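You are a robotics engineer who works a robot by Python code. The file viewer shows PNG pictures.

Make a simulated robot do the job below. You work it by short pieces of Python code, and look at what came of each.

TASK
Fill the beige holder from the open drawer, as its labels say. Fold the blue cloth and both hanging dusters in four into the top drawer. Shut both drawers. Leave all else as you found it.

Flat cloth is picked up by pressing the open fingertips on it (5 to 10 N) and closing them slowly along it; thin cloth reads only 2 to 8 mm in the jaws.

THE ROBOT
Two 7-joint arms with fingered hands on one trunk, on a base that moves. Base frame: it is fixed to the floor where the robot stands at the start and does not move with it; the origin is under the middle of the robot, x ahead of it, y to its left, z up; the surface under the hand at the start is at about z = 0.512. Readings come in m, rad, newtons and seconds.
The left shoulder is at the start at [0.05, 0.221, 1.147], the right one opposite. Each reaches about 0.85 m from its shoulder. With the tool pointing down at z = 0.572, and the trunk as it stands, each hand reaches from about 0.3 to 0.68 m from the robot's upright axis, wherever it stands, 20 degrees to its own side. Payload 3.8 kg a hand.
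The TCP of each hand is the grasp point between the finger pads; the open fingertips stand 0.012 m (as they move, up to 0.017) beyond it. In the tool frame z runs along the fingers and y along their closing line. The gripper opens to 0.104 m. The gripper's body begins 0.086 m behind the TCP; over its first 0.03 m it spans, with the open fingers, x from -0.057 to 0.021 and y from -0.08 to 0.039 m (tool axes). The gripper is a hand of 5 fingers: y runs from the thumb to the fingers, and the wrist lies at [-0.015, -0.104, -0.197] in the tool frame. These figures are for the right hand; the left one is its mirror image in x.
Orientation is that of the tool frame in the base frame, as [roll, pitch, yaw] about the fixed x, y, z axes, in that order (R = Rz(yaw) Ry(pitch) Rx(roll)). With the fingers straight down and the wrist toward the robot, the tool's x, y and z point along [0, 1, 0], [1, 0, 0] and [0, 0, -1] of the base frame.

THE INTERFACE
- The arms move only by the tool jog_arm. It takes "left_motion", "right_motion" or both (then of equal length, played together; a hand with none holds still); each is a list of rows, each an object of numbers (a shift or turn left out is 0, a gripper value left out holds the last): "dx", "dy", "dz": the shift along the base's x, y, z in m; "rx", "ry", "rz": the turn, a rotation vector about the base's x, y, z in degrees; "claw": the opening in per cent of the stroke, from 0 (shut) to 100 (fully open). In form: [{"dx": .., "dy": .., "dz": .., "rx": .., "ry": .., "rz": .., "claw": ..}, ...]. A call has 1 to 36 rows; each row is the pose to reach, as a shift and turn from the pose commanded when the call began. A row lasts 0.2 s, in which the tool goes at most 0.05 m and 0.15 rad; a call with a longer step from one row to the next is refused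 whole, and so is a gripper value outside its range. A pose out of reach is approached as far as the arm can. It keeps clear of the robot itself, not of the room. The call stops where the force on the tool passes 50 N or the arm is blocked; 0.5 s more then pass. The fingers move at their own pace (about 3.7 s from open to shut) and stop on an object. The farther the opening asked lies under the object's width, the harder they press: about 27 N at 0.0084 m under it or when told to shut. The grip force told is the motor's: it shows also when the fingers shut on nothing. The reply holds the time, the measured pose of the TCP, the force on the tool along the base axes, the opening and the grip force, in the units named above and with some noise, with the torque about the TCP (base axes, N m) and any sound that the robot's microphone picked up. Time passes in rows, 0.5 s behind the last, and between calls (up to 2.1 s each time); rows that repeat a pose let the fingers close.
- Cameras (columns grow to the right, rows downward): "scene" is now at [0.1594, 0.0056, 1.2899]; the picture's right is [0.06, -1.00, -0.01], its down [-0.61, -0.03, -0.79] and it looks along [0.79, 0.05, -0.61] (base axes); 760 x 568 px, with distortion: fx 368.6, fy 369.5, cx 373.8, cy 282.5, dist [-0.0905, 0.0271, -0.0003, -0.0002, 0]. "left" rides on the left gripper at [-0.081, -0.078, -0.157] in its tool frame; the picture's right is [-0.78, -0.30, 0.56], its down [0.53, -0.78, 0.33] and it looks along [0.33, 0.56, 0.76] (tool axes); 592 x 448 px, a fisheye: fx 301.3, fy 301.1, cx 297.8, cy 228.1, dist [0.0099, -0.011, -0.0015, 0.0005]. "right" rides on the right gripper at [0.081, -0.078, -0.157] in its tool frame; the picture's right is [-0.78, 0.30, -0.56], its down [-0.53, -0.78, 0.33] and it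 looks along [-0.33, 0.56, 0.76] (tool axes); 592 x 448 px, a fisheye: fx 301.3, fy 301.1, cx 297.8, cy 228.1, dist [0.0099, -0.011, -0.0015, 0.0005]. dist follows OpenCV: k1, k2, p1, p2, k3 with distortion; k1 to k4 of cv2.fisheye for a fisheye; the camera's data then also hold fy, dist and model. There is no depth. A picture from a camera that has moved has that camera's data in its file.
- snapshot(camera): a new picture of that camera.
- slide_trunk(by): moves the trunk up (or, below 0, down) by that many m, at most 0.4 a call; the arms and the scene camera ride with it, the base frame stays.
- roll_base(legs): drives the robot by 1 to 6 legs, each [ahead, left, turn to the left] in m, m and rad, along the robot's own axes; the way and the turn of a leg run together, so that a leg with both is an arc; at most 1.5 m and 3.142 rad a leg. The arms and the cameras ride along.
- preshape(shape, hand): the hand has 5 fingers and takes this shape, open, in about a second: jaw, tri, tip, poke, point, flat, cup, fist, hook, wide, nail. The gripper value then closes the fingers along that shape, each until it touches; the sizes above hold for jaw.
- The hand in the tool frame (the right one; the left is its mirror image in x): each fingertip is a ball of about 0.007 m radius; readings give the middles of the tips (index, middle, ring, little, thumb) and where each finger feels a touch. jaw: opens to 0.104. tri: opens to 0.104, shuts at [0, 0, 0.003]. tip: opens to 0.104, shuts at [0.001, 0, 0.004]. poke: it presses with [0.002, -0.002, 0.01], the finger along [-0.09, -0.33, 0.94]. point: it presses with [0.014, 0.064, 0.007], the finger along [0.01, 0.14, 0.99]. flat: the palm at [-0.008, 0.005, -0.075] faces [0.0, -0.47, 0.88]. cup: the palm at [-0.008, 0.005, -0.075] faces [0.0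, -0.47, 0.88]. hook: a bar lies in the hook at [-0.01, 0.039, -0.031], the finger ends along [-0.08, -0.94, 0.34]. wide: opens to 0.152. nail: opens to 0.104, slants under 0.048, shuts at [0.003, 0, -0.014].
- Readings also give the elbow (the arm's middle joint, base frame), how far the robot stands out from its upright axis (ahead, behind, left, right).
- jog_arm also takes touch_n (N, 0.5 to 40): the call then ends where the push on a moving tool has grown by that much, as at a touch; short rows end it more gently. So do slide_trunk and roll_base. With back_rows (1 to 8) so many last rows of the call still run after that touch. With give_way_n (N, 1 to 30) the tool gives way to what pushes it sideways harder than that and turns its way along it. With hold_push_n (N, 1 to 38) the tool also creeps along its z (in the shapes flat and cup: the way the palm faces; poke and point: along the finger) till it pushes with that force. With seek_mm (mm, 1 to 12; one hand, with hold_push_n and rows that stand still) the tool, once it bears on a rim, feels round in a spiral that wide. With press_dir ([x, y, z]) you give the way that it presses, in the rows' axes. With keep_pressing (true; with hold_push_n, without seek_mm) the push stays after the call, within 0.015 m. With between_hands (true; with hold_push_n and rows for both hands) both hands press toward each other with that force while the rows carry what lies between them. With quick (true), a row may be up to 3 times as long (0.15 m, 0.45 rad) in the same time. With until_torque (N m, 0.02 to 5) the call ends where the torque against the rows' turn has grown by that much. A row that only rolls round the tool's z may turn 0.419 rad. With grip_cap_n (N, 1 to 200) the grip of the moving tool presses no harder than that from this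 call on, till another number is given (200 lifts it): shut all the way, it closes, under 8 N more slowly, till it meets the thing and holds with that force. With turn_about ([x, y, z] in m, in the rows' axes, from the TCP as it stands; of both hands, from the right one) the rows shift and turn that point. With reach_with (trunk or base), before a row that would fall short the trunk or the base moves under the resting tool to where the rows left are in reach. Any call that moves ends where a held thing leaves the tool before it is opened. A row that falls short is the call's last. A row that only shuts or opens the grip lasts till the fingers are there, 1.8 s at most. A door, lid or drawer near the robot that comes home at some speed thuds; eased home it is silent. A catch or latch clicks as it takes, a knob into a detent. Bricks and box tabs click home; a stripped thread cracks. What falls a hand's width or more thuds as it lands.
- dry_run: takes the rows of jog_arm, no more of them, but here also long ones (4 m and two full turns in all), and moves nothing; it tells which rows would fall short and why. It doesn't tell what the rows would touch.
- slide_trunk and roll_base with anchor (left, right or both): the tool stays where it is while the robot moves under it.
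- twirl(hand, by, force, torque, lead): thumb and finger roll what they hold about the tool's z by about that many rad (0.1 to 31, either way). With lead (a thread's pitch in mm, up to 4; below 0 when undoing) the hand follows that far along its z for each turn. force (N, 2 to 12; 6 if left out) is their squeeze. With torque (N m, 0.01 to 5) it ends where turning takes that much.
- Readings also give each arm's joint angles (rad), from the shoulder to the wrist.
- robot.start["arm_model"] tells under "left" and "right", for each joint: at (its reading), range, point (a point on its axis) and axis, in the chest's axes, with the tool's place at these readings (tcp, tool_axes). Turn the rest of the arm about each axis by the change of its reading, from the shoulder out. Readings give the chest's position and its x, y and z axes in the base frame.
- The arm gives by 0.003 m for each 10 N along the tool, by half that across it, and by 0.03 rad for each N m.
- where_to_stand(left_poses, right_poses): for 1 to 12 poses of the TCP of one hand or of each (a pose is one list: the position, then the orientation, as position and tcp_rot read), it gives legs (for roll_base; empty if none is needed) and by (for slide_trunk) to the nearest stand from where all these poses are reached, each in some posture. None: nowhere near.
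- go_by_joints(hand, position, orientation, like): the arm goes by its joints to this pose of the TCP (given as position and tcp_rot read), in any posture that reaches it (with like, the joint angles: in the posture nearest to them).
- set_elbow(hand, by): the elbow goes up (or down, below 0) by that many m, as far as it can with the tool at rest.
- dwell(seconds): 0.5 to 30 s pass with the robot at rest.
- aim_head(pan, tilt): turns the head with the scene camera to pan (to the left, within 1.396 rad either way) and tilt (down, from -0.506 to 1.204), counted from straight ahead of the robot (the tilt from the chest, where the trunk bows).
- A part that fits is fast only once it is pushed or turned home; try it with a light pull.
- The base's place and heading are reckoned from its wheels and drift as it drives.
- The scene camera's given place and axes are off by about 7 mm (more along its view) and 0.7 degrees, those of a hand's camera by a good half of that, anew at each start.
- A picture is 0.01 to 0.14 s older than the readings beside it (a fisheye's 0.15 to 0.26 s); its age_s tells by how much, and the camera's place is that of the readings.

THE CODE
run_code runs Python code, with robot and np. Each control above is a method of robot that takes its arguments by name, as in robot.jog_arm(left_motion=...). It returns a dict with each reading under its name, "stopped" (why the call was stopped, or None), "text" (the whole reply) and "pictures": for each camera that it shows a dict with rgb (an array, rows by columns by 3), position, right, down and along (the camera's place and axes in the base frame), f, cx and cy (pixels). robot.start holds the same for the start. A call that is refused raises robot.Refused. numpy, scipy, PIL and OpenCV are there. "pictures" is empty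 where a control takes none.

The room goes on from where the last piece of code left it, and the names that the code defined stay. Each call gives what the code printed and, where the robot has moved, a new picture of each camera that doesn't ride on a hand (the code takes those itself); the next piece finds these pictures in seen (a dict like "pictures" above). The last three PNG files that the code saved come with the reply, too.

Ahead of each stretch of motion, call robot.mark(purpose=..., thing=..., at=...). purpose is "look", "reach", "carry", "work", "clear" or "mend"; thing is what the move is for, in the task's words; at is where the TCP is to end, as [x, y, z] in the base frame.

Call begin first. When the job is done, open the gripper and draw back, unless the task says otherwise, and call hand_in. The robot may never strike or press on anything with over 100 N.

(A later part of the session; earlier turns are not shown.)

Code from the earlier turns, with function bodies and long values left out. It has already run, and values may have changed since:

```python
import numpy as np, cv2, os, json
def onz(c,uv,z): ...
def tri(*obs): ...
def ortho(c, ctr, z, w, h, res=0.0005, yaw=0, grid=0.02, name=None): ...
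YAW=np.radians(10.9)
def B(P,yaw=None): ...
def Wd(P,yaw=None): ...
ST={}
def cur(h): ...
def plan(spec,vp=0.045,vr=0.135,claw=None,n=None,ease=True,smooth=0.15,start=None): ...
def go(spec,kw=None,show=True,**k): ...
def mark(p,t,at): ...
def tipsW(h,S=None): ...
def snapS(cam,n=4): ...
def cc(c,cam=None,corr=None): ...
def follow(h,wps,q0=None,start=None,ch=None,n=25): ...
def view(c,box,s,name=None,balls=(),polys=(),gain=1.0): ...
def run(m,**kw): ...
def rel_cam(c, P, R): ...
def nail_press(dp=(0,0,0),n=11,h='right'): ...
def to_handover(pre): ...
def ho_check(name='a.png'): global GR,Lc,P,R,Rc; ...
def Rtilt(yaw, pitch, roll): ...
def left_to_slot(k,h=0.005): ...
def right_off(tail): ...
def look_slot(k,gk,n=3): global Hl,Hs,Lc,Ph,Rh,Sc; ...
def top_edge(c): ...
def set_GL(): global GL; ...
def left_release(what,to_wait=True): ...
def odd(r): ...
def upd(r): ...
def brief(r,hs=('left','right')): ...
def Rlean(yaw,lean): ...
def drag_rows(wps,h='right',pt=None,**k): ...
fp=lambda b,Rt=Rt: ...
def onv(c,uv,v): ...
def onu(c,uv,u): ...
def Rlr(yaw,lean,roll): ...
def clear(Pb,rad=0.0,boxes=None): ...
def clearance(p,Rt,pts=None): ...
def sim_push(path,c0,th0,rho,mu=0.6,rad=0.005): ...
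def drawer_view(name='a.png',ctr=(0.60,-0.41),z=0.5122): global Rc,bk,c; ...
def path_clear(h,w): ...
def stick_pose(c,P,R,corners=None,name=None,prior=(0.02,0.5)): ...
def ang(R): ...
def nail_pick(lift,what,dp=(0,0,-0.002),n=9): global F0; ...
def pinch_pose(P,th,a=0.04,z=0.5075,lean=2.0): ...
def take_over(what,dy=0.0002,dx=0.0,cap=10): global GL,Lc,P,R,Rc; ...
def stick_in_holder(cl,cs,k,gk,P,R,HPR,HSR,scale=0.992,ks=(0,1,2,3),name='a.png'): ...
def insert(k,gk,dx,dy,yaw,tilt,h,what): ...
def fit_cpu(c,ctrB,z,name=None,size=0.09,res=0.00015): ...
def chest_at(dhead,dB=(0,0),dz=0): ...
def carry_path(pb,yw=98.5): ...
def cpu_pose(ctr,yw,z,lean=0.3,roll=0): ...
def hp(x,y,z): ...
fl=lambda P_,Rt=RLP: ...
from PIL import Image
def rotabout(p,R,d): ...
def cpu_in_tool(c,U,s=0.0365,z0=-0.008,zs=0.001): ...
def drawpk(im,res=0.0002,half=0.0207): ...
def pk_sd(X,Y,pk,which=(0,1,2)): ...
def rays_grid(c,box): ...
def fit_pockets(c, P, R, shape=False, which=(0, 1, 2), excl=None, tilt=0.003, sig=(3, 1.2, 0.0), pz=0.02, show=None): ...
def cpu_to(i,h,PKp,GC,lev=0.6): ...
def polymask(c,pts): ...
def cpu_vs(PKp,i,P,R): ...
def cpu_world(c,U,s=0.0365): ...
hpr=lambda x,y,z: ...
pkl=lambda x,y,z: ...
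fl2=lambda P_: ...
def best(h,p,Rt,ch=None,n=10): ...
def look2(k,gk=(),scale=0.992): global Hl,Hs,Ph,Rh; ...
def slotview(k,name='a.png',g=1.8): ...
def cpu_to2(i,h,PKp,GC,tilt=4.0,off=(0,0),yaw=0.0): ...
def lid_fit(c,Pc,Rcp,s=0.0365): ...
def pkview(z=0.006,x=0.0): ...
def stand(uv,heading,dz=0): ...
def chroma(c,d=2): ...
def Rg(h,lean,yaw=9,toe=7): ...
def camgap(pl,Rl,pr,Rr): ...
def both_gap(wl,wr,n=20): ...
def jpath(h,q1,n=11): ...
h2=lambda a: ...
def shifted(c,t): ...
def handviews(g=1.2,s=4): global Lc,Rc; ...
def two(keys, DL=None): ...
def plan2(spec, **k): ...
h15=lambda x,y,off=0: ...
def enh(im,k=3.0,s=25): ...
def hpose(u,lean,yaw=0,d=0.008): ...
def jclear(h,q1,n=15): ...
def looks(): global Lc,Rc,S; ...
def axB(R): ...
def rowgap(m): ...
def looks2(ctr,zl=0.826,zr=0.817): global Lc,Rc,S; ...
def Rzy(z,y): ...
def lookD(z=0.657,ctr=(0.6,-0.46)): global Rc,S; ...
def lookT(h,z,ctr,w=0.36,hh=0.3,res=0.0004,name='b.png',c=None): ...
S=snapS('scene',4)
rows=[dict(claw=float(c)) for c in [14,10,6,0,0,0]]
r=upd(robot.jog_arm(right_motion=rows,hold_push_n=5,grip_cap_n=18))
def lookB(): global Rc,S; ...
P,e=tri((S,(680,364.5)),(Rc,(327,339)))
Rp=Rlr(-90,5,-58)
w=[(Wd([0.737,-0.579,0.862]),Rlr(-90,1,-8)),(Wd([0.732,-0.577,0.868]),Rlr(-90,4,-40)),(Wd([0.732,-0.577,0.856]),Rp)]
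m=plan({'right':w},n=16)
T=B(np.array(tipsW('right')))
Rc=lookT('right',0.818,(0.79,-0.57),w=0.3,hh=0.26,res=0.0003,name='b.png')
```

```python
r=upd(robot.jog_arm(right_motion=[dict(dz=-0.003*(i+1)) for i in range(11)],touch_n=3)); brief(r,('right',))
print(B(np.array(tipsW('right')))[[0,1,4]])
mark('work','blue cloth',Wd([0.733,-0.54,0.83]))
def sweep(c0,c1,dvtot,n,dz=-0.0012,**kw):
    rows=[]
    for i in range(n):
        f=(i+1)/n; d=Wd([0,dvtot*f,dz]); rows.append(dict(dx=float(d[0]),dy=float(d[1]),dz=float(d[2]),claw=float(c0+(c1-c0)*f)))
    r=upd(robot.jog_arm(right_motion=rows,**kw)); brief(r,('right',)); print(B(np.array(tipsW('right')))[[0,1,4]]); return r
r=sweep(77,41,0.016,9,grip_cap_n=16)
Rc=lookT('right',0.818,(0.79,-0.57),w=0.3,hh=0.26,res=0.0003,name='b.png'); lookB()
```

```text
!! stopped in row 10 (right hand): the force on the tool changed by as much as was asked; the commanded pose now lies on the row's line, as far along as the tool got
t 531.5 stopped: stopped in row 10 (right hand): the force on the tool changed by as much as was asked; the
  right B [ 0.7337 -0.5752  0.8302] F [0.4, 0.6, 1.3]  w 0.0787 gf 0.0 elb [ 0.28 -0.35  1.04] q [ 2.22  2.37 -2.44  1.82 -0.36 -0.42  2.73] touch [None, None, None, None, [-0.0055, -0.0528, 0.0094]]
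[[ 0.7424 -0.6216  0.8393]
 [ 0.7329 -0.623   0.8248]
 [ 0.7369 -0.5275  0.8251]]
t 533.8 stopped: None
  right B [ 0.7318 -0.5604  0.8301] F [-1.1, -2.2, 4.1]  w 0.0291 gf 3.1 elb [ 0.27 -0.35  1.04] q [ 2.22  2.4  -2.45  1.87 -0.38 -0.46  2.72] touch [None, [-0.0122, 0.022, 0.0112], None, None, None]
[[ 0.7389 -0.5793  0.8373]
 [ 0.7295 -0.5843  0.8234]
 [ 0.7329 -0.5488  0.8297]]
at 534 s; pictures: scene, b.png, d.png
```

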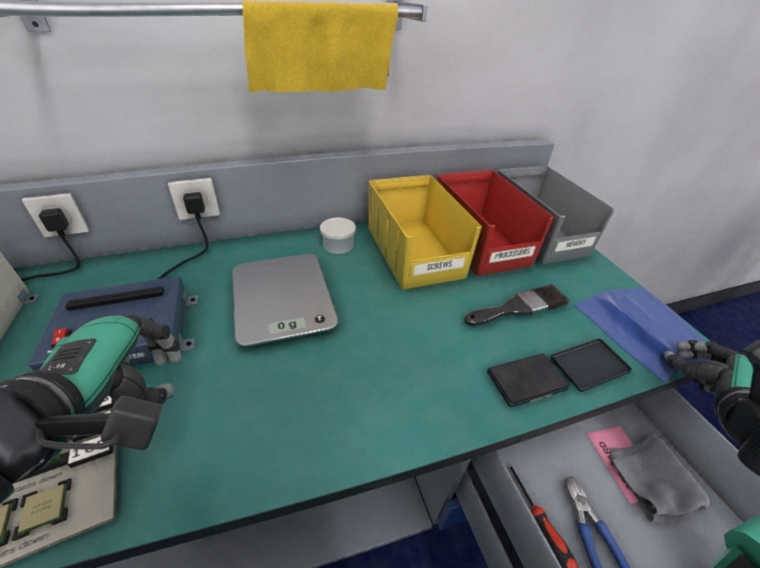

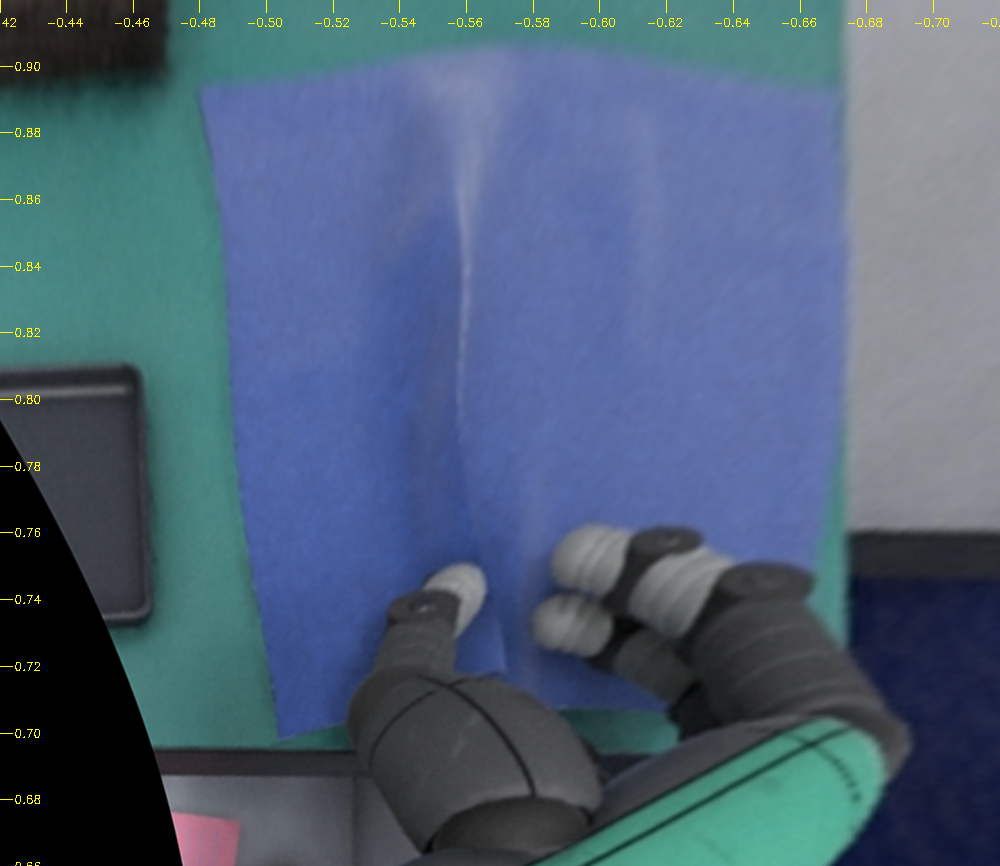

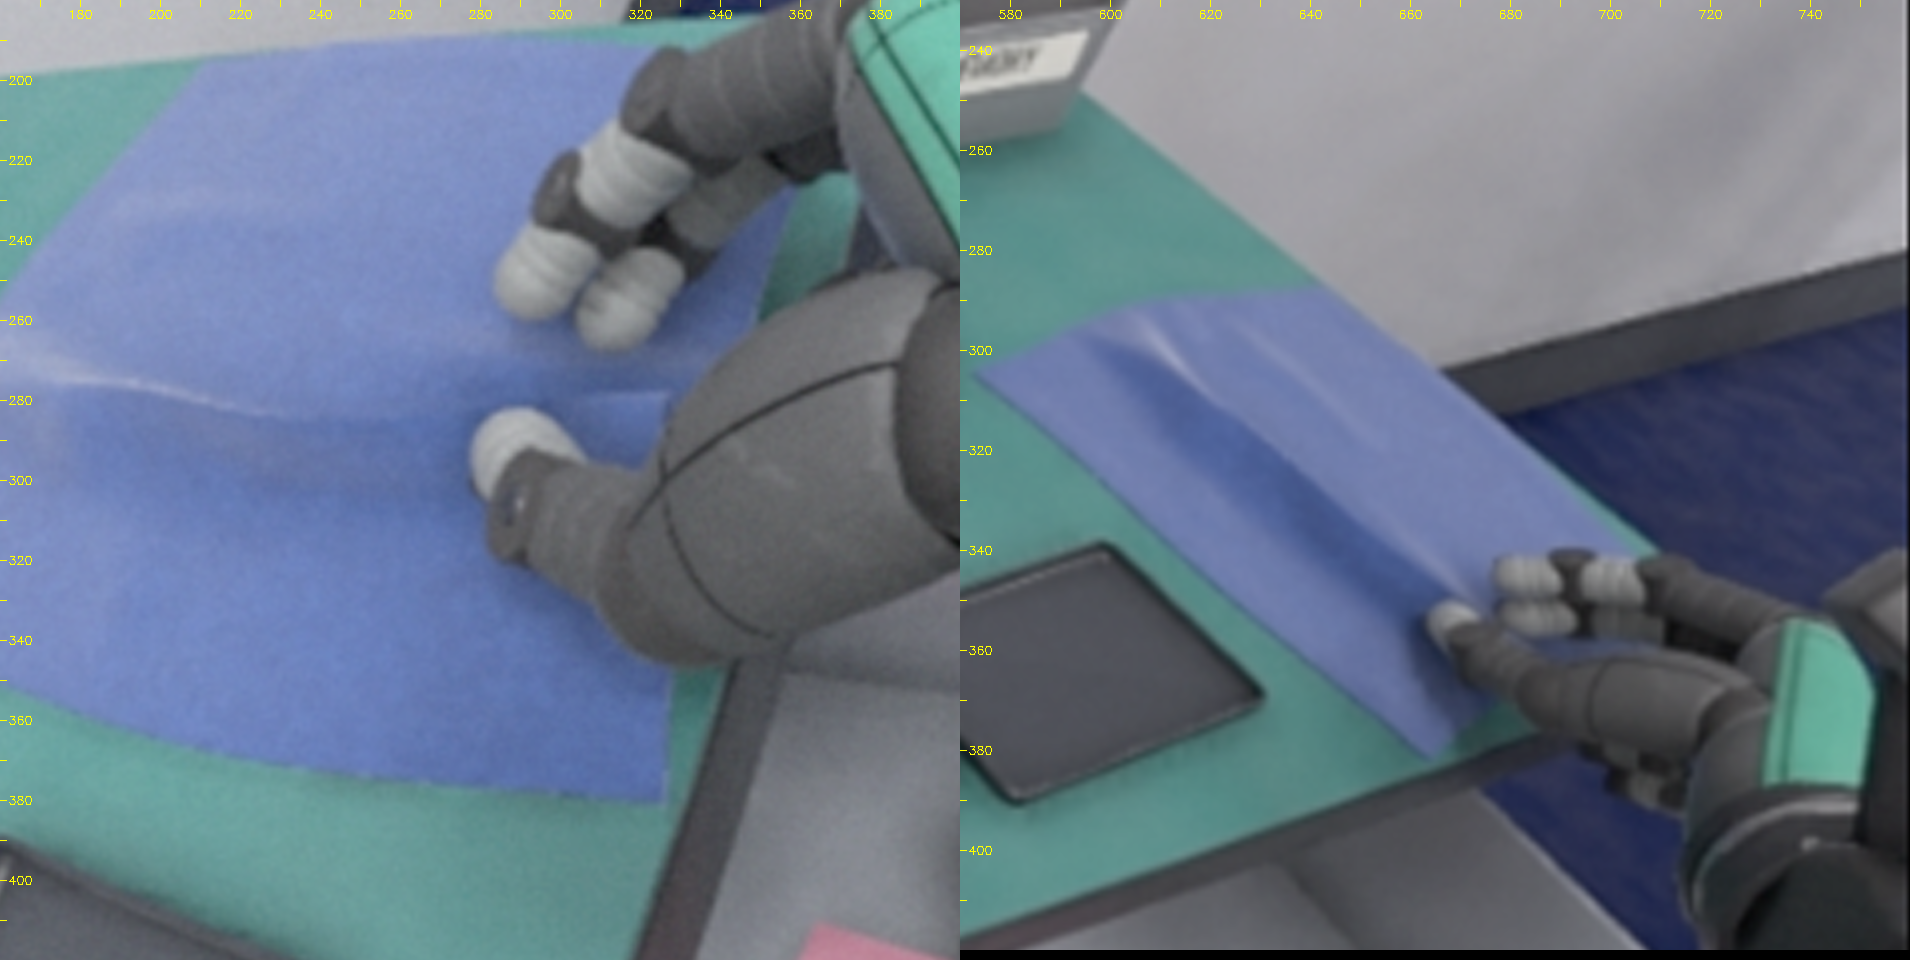

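```python
r=upd(robot.jog_arm(right_motion=[dict(dz=0.001,claw=0.0),dict(dz=0.001,claw=0.0)]+[dict(dz=0.001,claw=0.0)]*4,grip_cap_n=16)); brief(r,('right',))
mark('carry','blue cloth',Wd([0.80,-0.05,1.03]))
p=B(cur('right')[0])
go({'right':[(Wd(p+[0.008,0,0.045]),Rlr(-90,4,-50))]},vp=0.015)
print(ST['right_fingertips']); lookB()
```

```text
t 535.6 stopped: None
  right B [ 0.7325 -0.5604  0.8314] F [-0.1, -2.9, 4.3] [0.4, -1.95, 3.4] w 0.0087 gf 15.5 elb [ 0.27 -0.35  1.04] q [ 2.21  2.4  -2.45  1.87 -0.37 -0.46  2.72] touch [None, [-0.0099, 0.0053, 0.0064], None, None, None]
  !! stopped in row 4 (right hand): the held thing left the tool; the commanded pose is now the measured one
t 536.6 stopped: stopped in row 4 (right hand): the held thing left the tool; the commanded pose is now the
  right B [ 0.7383 -0.5598  0.8638] F [0.3, 0.0, 0.1]  w 0.0 gf 0.0 elb [ 0.28 -0.37  1.09] q [ 1.97  2.26 -2.27  1.97 -0.07 -0.6   2.62] touch None
[[0.0094, 0.0076, 0.0041], [-0.009, 0.0058, 0.0037], [-0.0256, -0.0072, -0.0575], [-0.0369, -0.0087, -0.0628], [0.0005, -0.0036, 0.0029]]
at 537 s; pictures: scene, d.png
```

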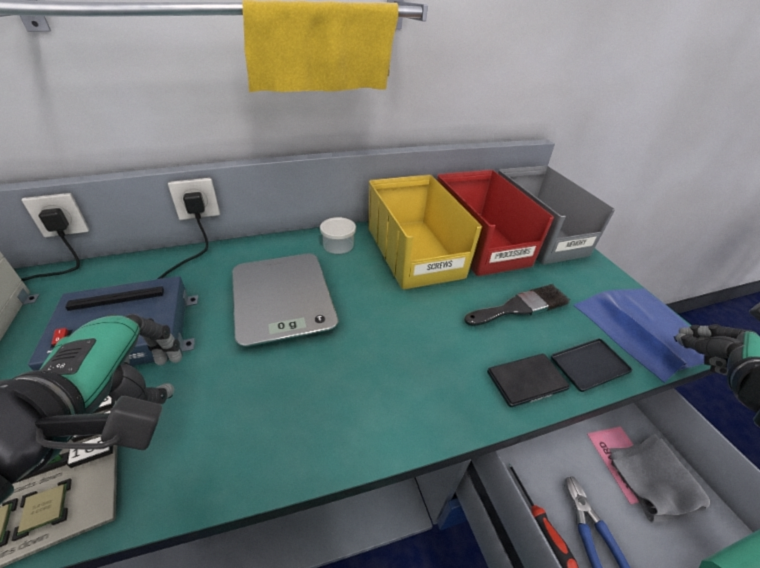

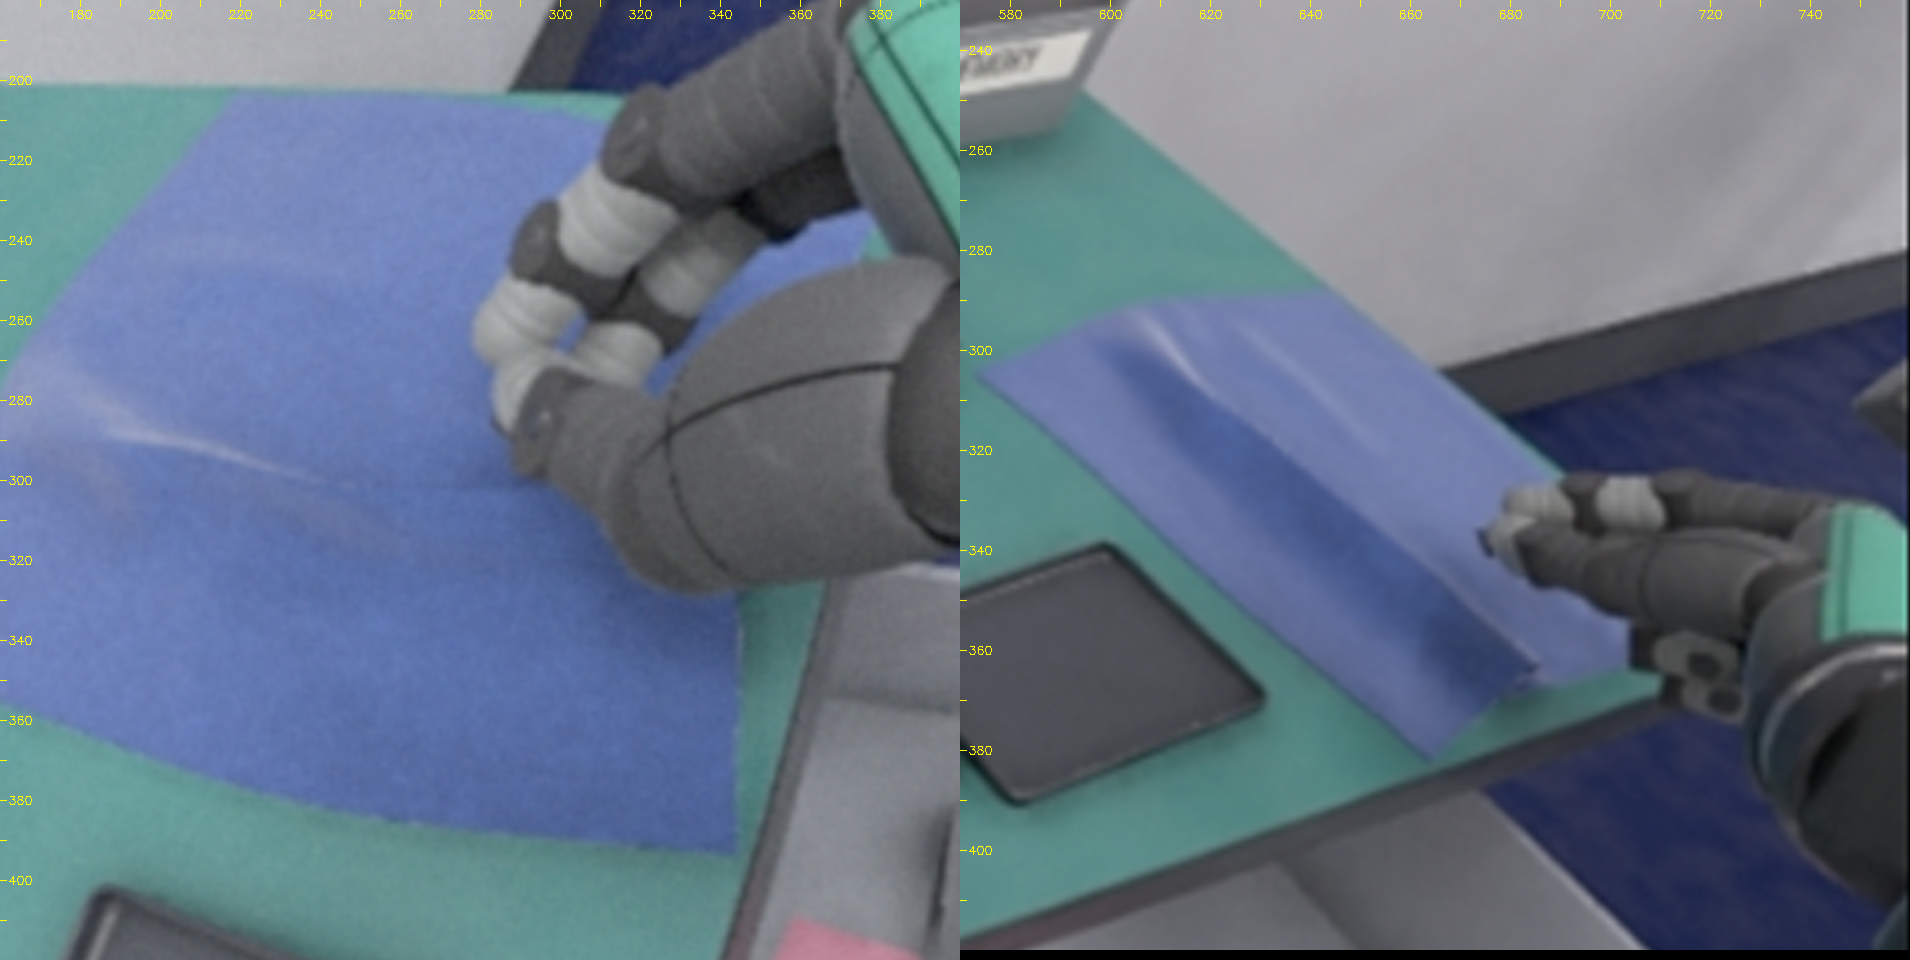

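```python
S=snapS('scene',10); Rc=lookT('right',0.818,(0.79,-0.57),w=0.3,hh=0.26,res=0.0003,name=None)
im,back=ortho(cc(Rc),Wd([0.79,-0.57,0]),0.818,0.26,0.26,res=0.0003,yaw=YAW)
g=im[...,2].astype(float)+im[...,0]+im[...,1]; g=np.clip((g-np.median(g))*3+128,0,255).astype(np.uint8)
b=view(cc(S),(650,340,710,390),16,None,gain=1.2)
Image.fromarray(b).save('d.png'); Image.fromarray(g).save('e.png')
for z in (0.818,0.825,0.832): print(z,[B(onz(S,p,z)).round(3) for p in [(665,382),(685,363.5),(686,367),(650,334),(620,309)]])
```

```text
0.818 [array([ 0.707, -0.511,  0.818]), array([ 0.725, -0.581,  0.818]), array([ 0.719, -0.576,  0.818]), array([ 0.797, -0.576,  0.818]), array([ 0.868, -0.57 ,  0.818])]
0.825 [array([ 0.704, -0.503,  0.825]), array([ 0.722, -0.572,  0.825]), array([ 0.716, -0.567,  0.825]), array([ 0.793, -0.566,  0.825]), array([ 0.863, -0.56 ,  0.825])]
0.832 [array([ 0.702, -0.494,  0.832]), array([ 0.719, -0.562,  0.832]), array([ 0.713, -0.557,  0.832]), array([ 0.79 , -0.557,  0.832]), array([ 0.858, -0.551,  0.832])]
at 537 s; pictures: d.png, e.png
```

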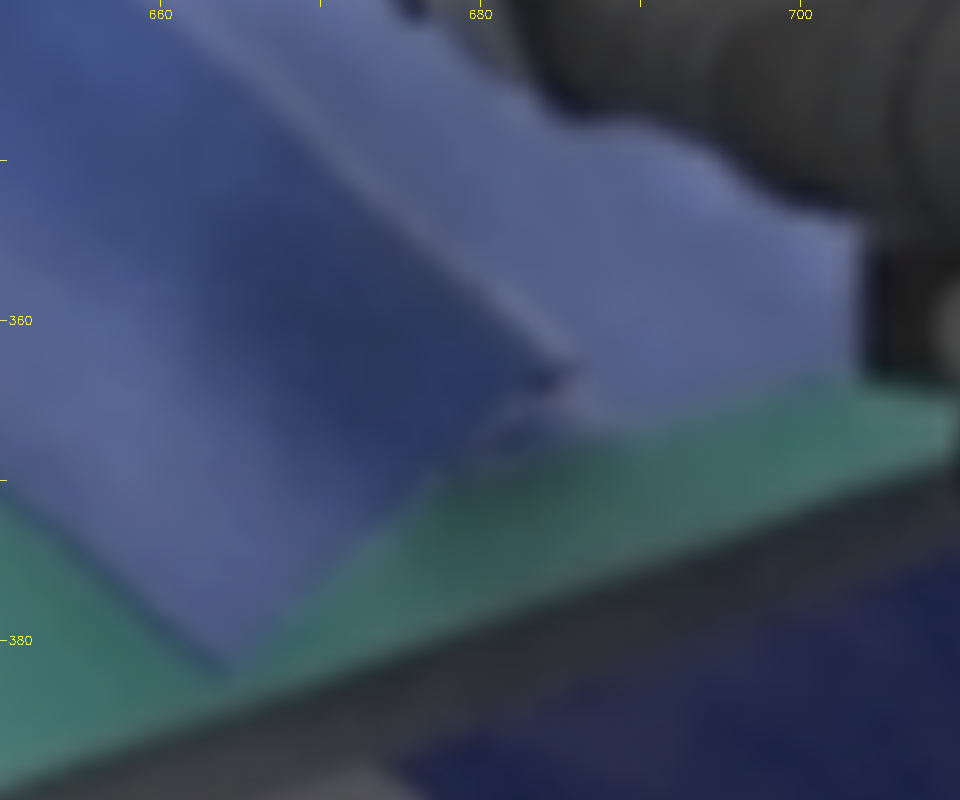

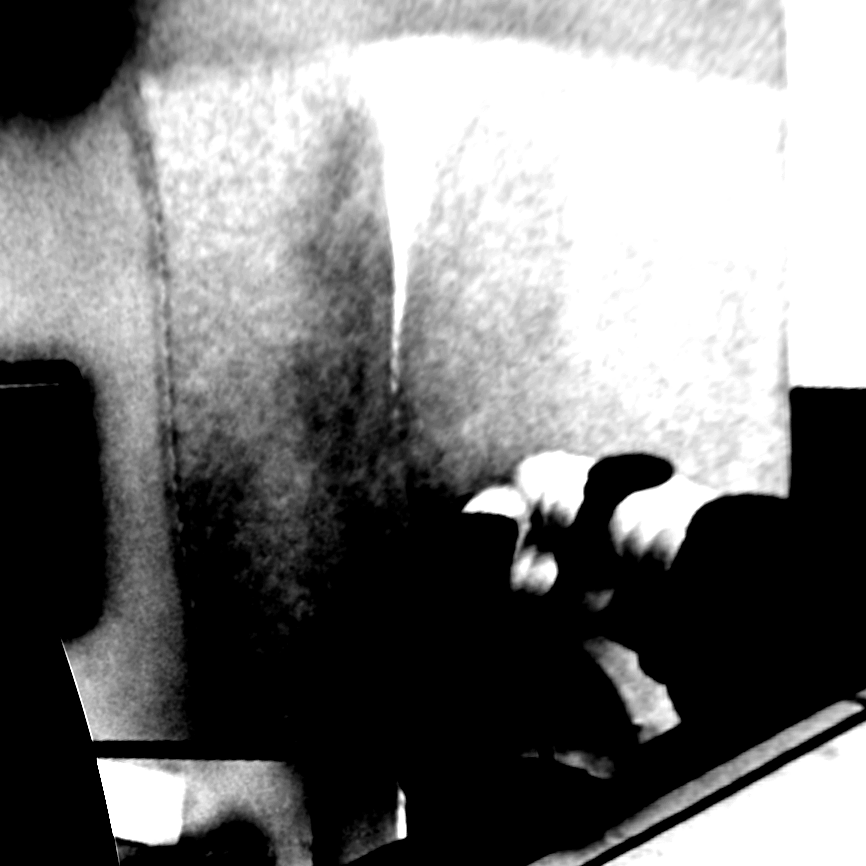

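```python
mark('mend','blue cloth',Wd([0.737,-0.546,0.829]))
Rp=Rlean(-90,1)
m=plan({'right':[(Wd([0.738,-0.552,0.868]),Rlr(-90,2,-20)),(Wd([0.737,-0.546,0.853]),Rp)]},claw={'right':38},n=10)
run(m)
lookB(); print(B(np.array(tipsW('right')))[[0,1,4]])
Rc=lookT('right',0.825,(0.77,-0.56),w=0.22,hh=0.18,res=0.00025,name='b.png')
```

```text
t 539.0 stopped: None
  right B [ 0.7365 -0.5458  0.8526] F [1.0, 0.1, 0.4]  w 0.0375 gf 0.0 elb [ 0.41 -0.43  1.15] q [ 1.58  1.76 -1.78  1.8   0.83 -1.35  1.81] touch None
[[ 0.7457 -0.5729  0.8493]
 [ 0.7278 -0.5719  0.8487]
 [ 0.7365 -0.5188  0.8485]]
at 539 s; pictures: scene, d.png, b.png
```

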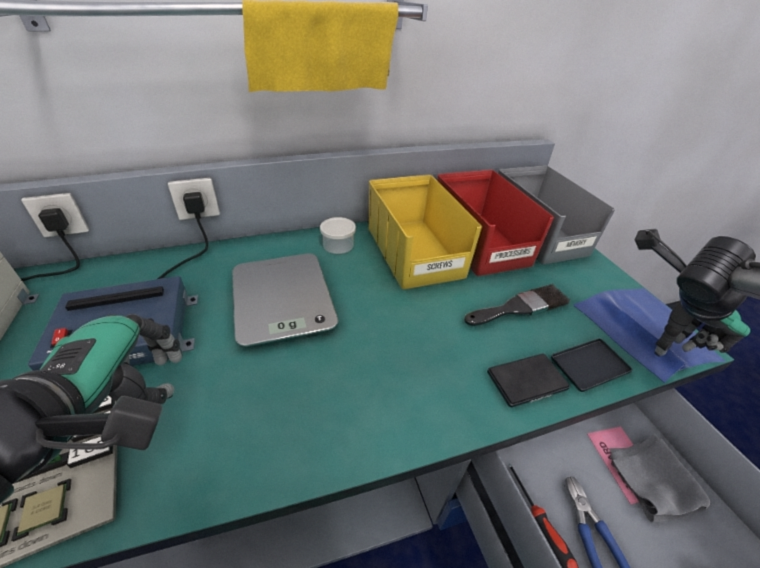

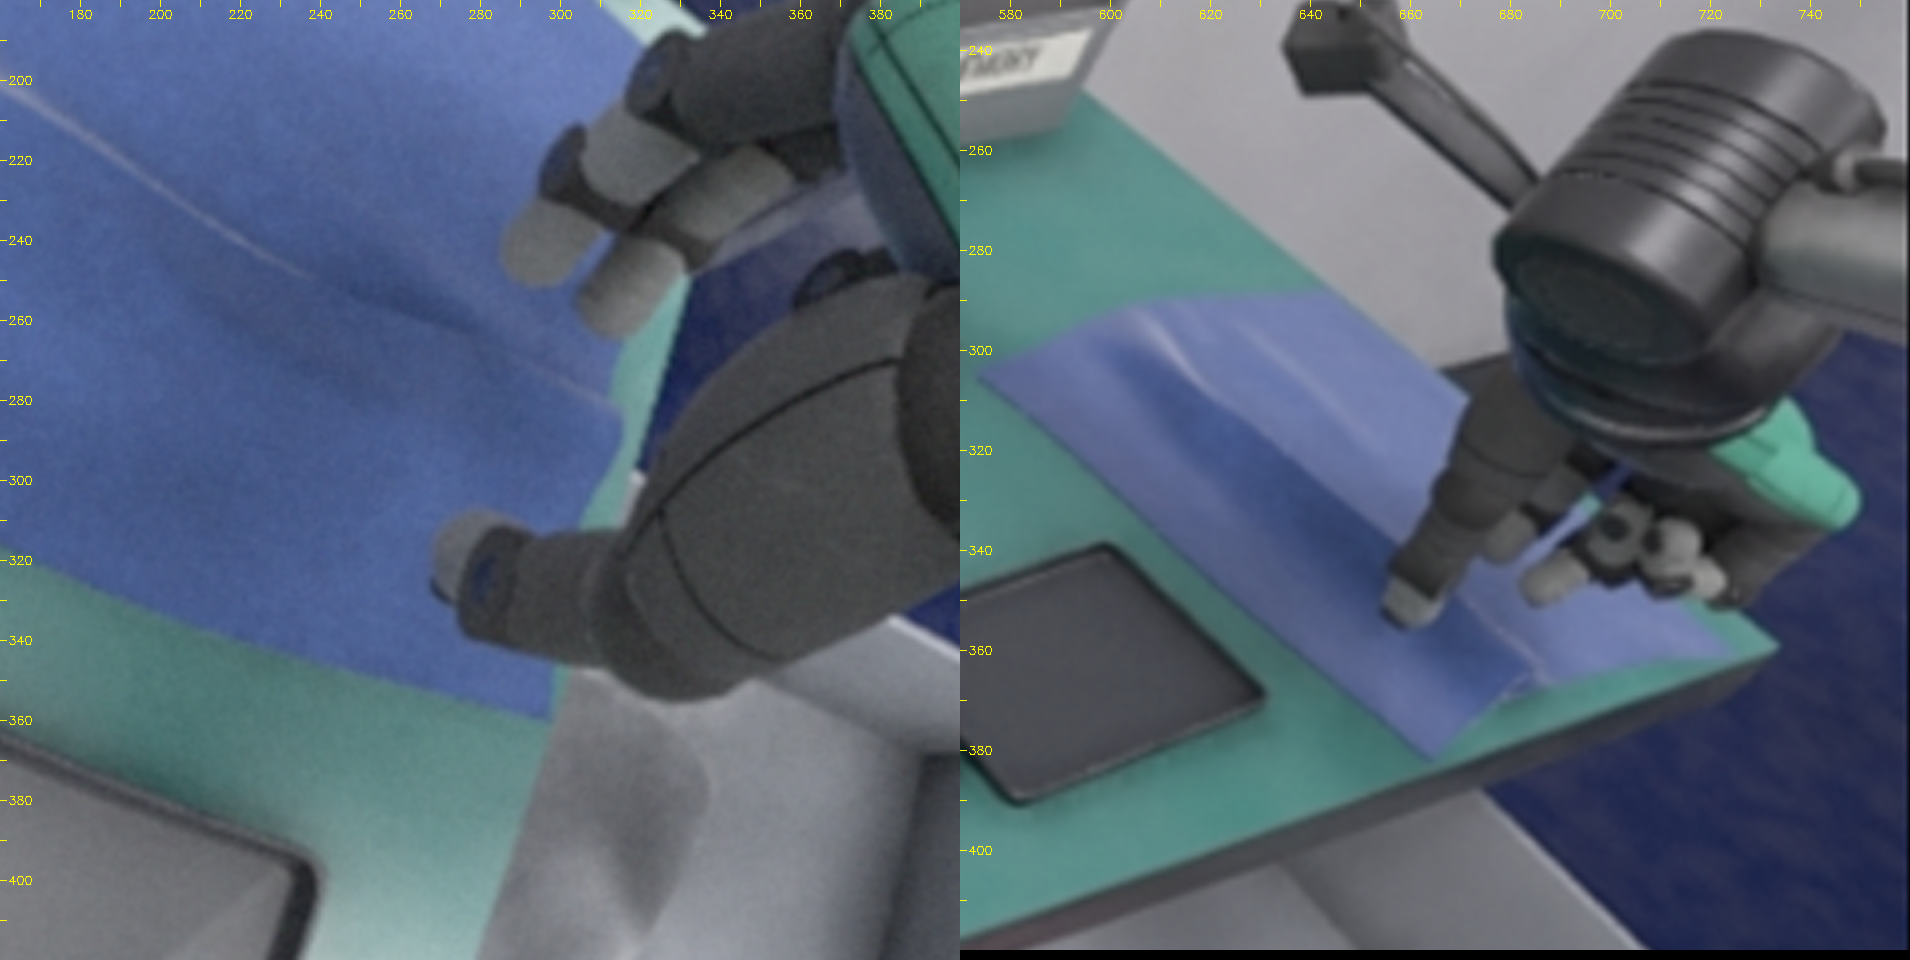

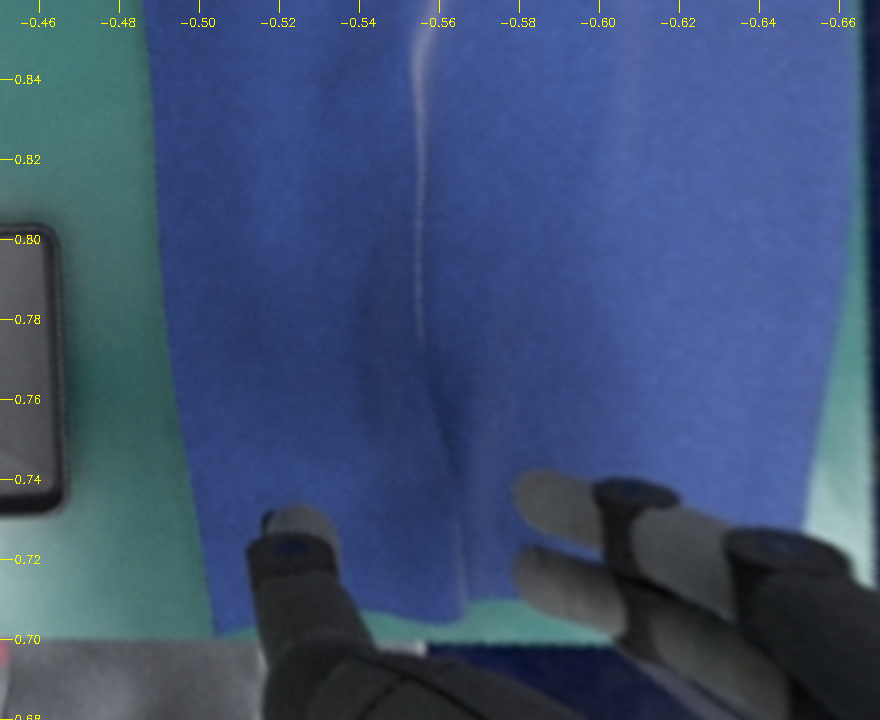

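```python
go({'right':[(Wd([0.752,-0.549,0.843]),Rp)]},vp=0.015)
r=go({'right':[(Wd([0.752,-0.549,0.815]),Rp)]},vp=0.003,ease=False,kw=dict(touch_n=3))
mark('work','blue cloth',cur('right')[0])
rows=[]
for i,c in enumerate([38,34,30,26,22,18,14,10,6,0,0,0,0]):
    d=Wd([0,0.008*min(1,i/8),0]); rows.append(dict(dx=float(d[0]),dy=float(d[1]),claw=float(c)))
r=upd(robot.jog_arm(right_motion=rows,hold_push_n=4,grip_cap_n=16)); brief(r,('right',))
print(ST['right_fingertips']); lookB()
```

```text
t 539.7 stopped: None
  right B [ 0.753  -0.5493  0.8432] F [0.2, -0.5, 0.5]  w 0.0375 gf 0.0 elb [ 0.43 -0.43  1.15] q [ 1.57  1.69 -1.78  1.73  0.84 -1.33  1.82] touch None
  !! stopped in row 7 (right hand): the force on the tool changed by as much as was asked; the commanded pose now lies on the row's line, as far along as the tool got
t 541.7 stopped: stopped in row 7 (right hand): the force on the tool changed by as much as was asked; the 
  right B [ 0.7523 -0.5486  0.8295] F [0.0, -0.2, 0.9]  w 0.0384 gf 0.0 elb [ 0.43 -0.43  1.15] q [ 1.54  1.68 -1.8   1.72  0.84 -1.3   1.85] touch None
t 544.8 stopped: None
  right B [ 0.7515 -0.5424  0.8285] F [-0.8, -1.5, 5.5] [0.14, -2.75, 4.99] w 0.0078 gf 15.8 elb [ 0.43 -0.43  1.15] q [ 1.53  1.67 -1.8   1.74  0.83 -1.31  1.88] touch None
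[[0.0091, 0.0122, 0.004], [-0.0098, 0.0069, 0.002], [-0.025, -0.0055, -0.0651], [-0.0377, -0.0052, -0.0698], [0.0019, -0.0007, 0.0001]]
at 545 s; pictures: scene, d.png
```

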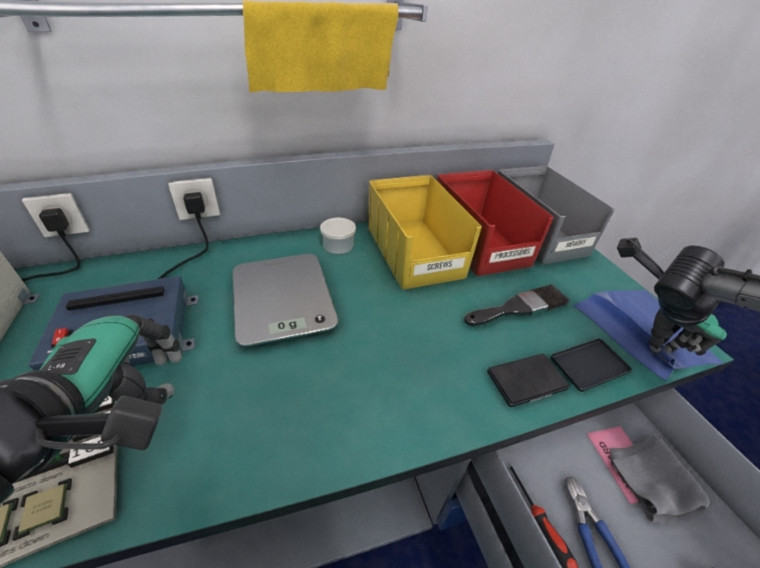

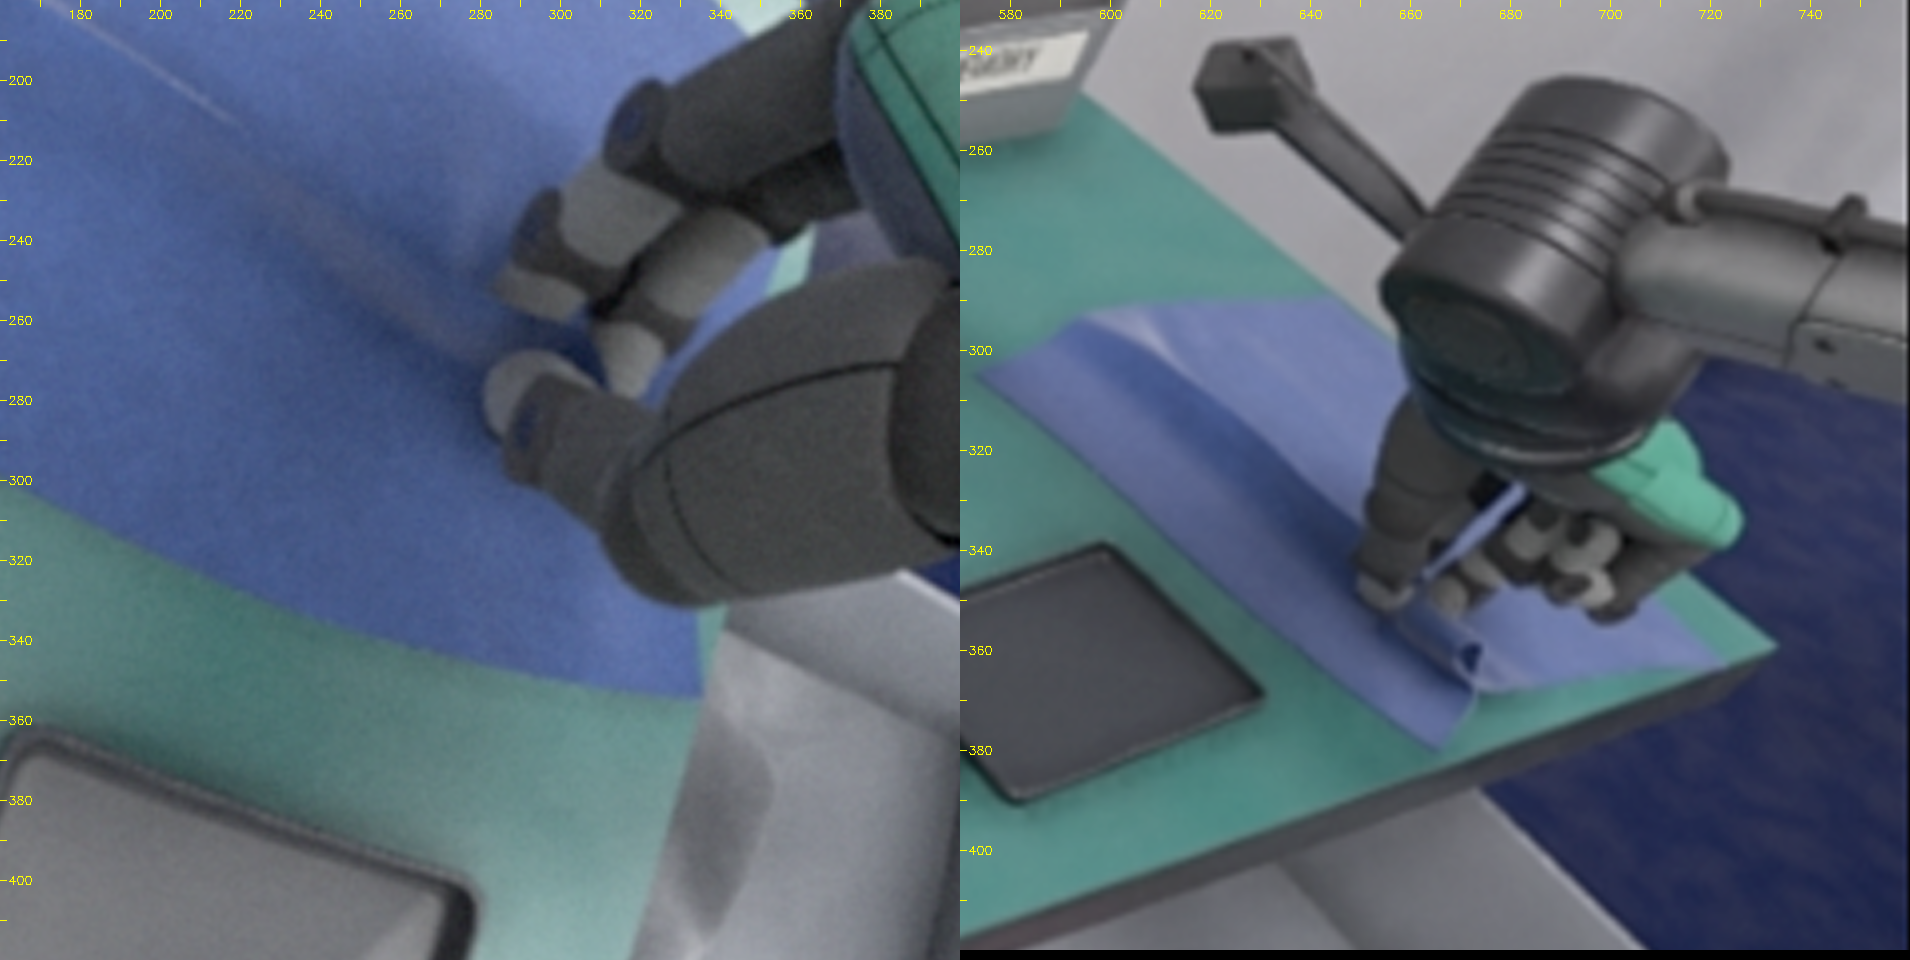

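```python
mark('carry','blue cloth',Wd([0.80,-0.05,1.03]))
p=B(cur('right')[0])
go({'right':[(Wd(p+[0.0,0,0.01]),Rp),(Wd(p+[0.01,0,0.06]),Rp)]},vp=0.012)
print(ST['right_fingertips']); lookB()
```

```text
t 547.2 stopped: None
  right B [ 0.7618 -0.5414  0.8857] F [0.2, 0.3, 0.2]  w 0.0056 gf 15.7 elb [ 0.42 -0.43  1.15] q [ 1.58  1.7  -1.67  1.77  0.88 -1.44  1.76] touch None
[[0.0082, 0.0123, 0.004], [-0.0089, 0.0075, 0.0022], [-0.025, -0.0055, -0.0651], [-0.0377, -0.0052, -0.0698], [0.0019, -0.0007, 0.0001]]
at 549 s; pictures: scene, d.png
```

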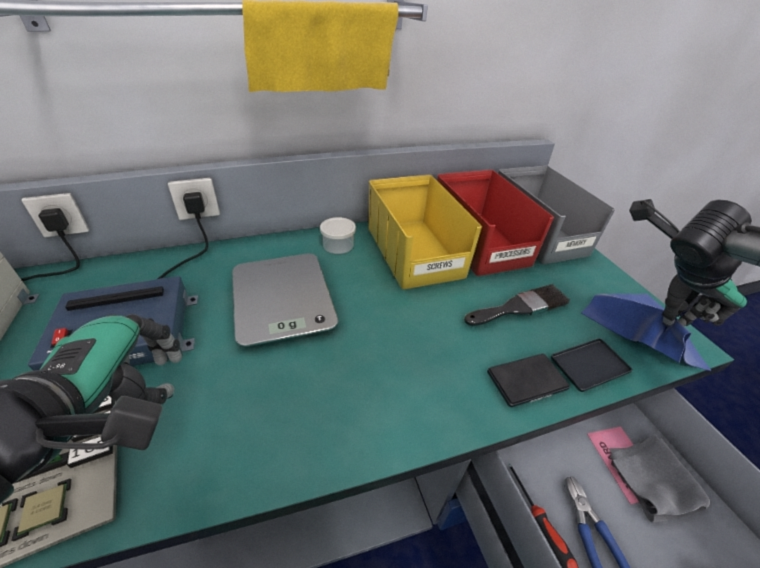

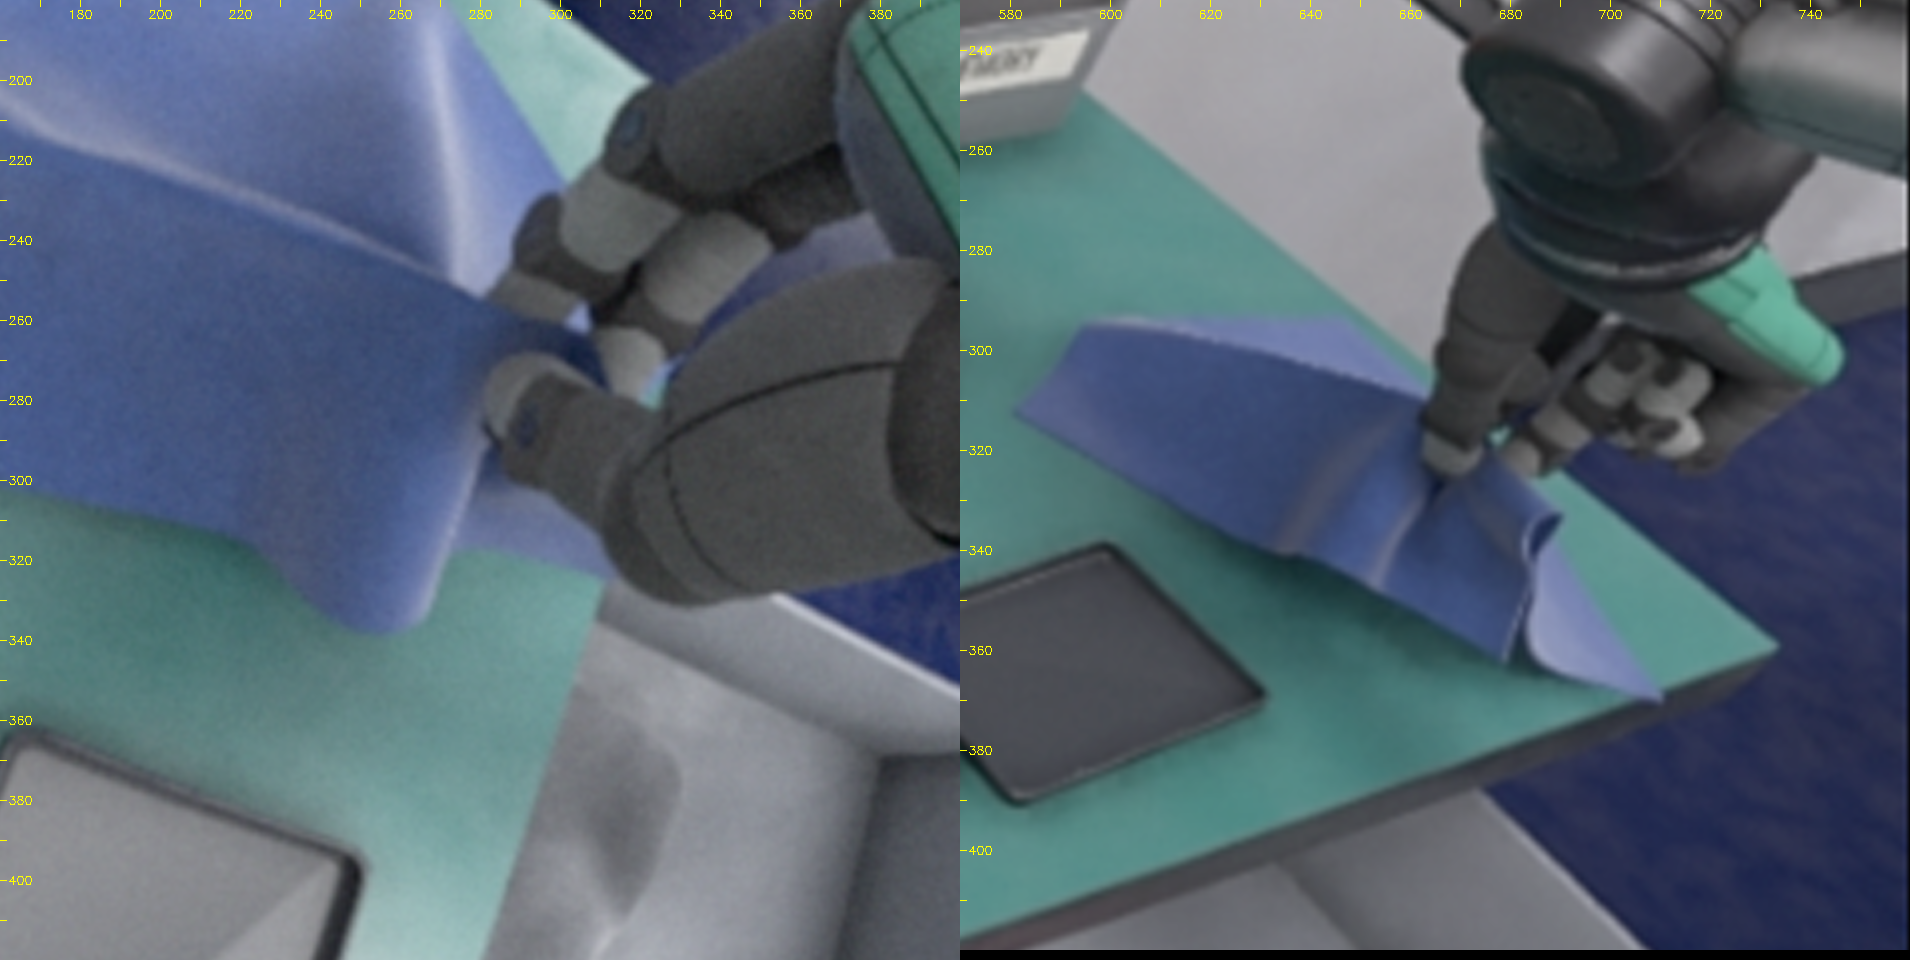

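```python
w=[(Wd([0.79,-0.55,0.97]),Rlr(-88,0,0)),(Wd([0.81,-0.50,1.045]),Rlr(-80,0,0)),(Wd([0.84,-0.30,1.055]),Rlr(-65,0,-5)),(Wd([0.84,-0.08,1.05]),Rlr(-50,0,-15))]
t=robot.dry_run(**plan({'right':w},vp=0.035))['text'].split('\n')[0]; print(t); f=follow('right',w); print(f[0].round(2),f[1],f[4][3],camgap(*cur('left'),*w[-1]))
if t.startswith('every'):
    go({'right':w},vp=0.035); looks2(None); view(cc(S),(230,180,520,470),4,'d.png',gain=1.2)
```

```text
every row is in reach
[ 1.79  0.95 -1.39  2.28  1.09 -1.9   2.15] 1.5380035946757576e-05 [ 0.628  -0.3523  1.1789] 0.207
t 553.7 stopped: None
  right B [ 0.8406 -0.0793  1.0506] F [-0.2, 0.1, 0.0]  w 0.0055 gf 16.4 elb [ 0.63 -0.35  1.18] q [ 1.8   0.94 -1.39  2.28  1.1  -1.9   2.15] touch None
at 556 s; pictures: scene, a.png, d.png
```

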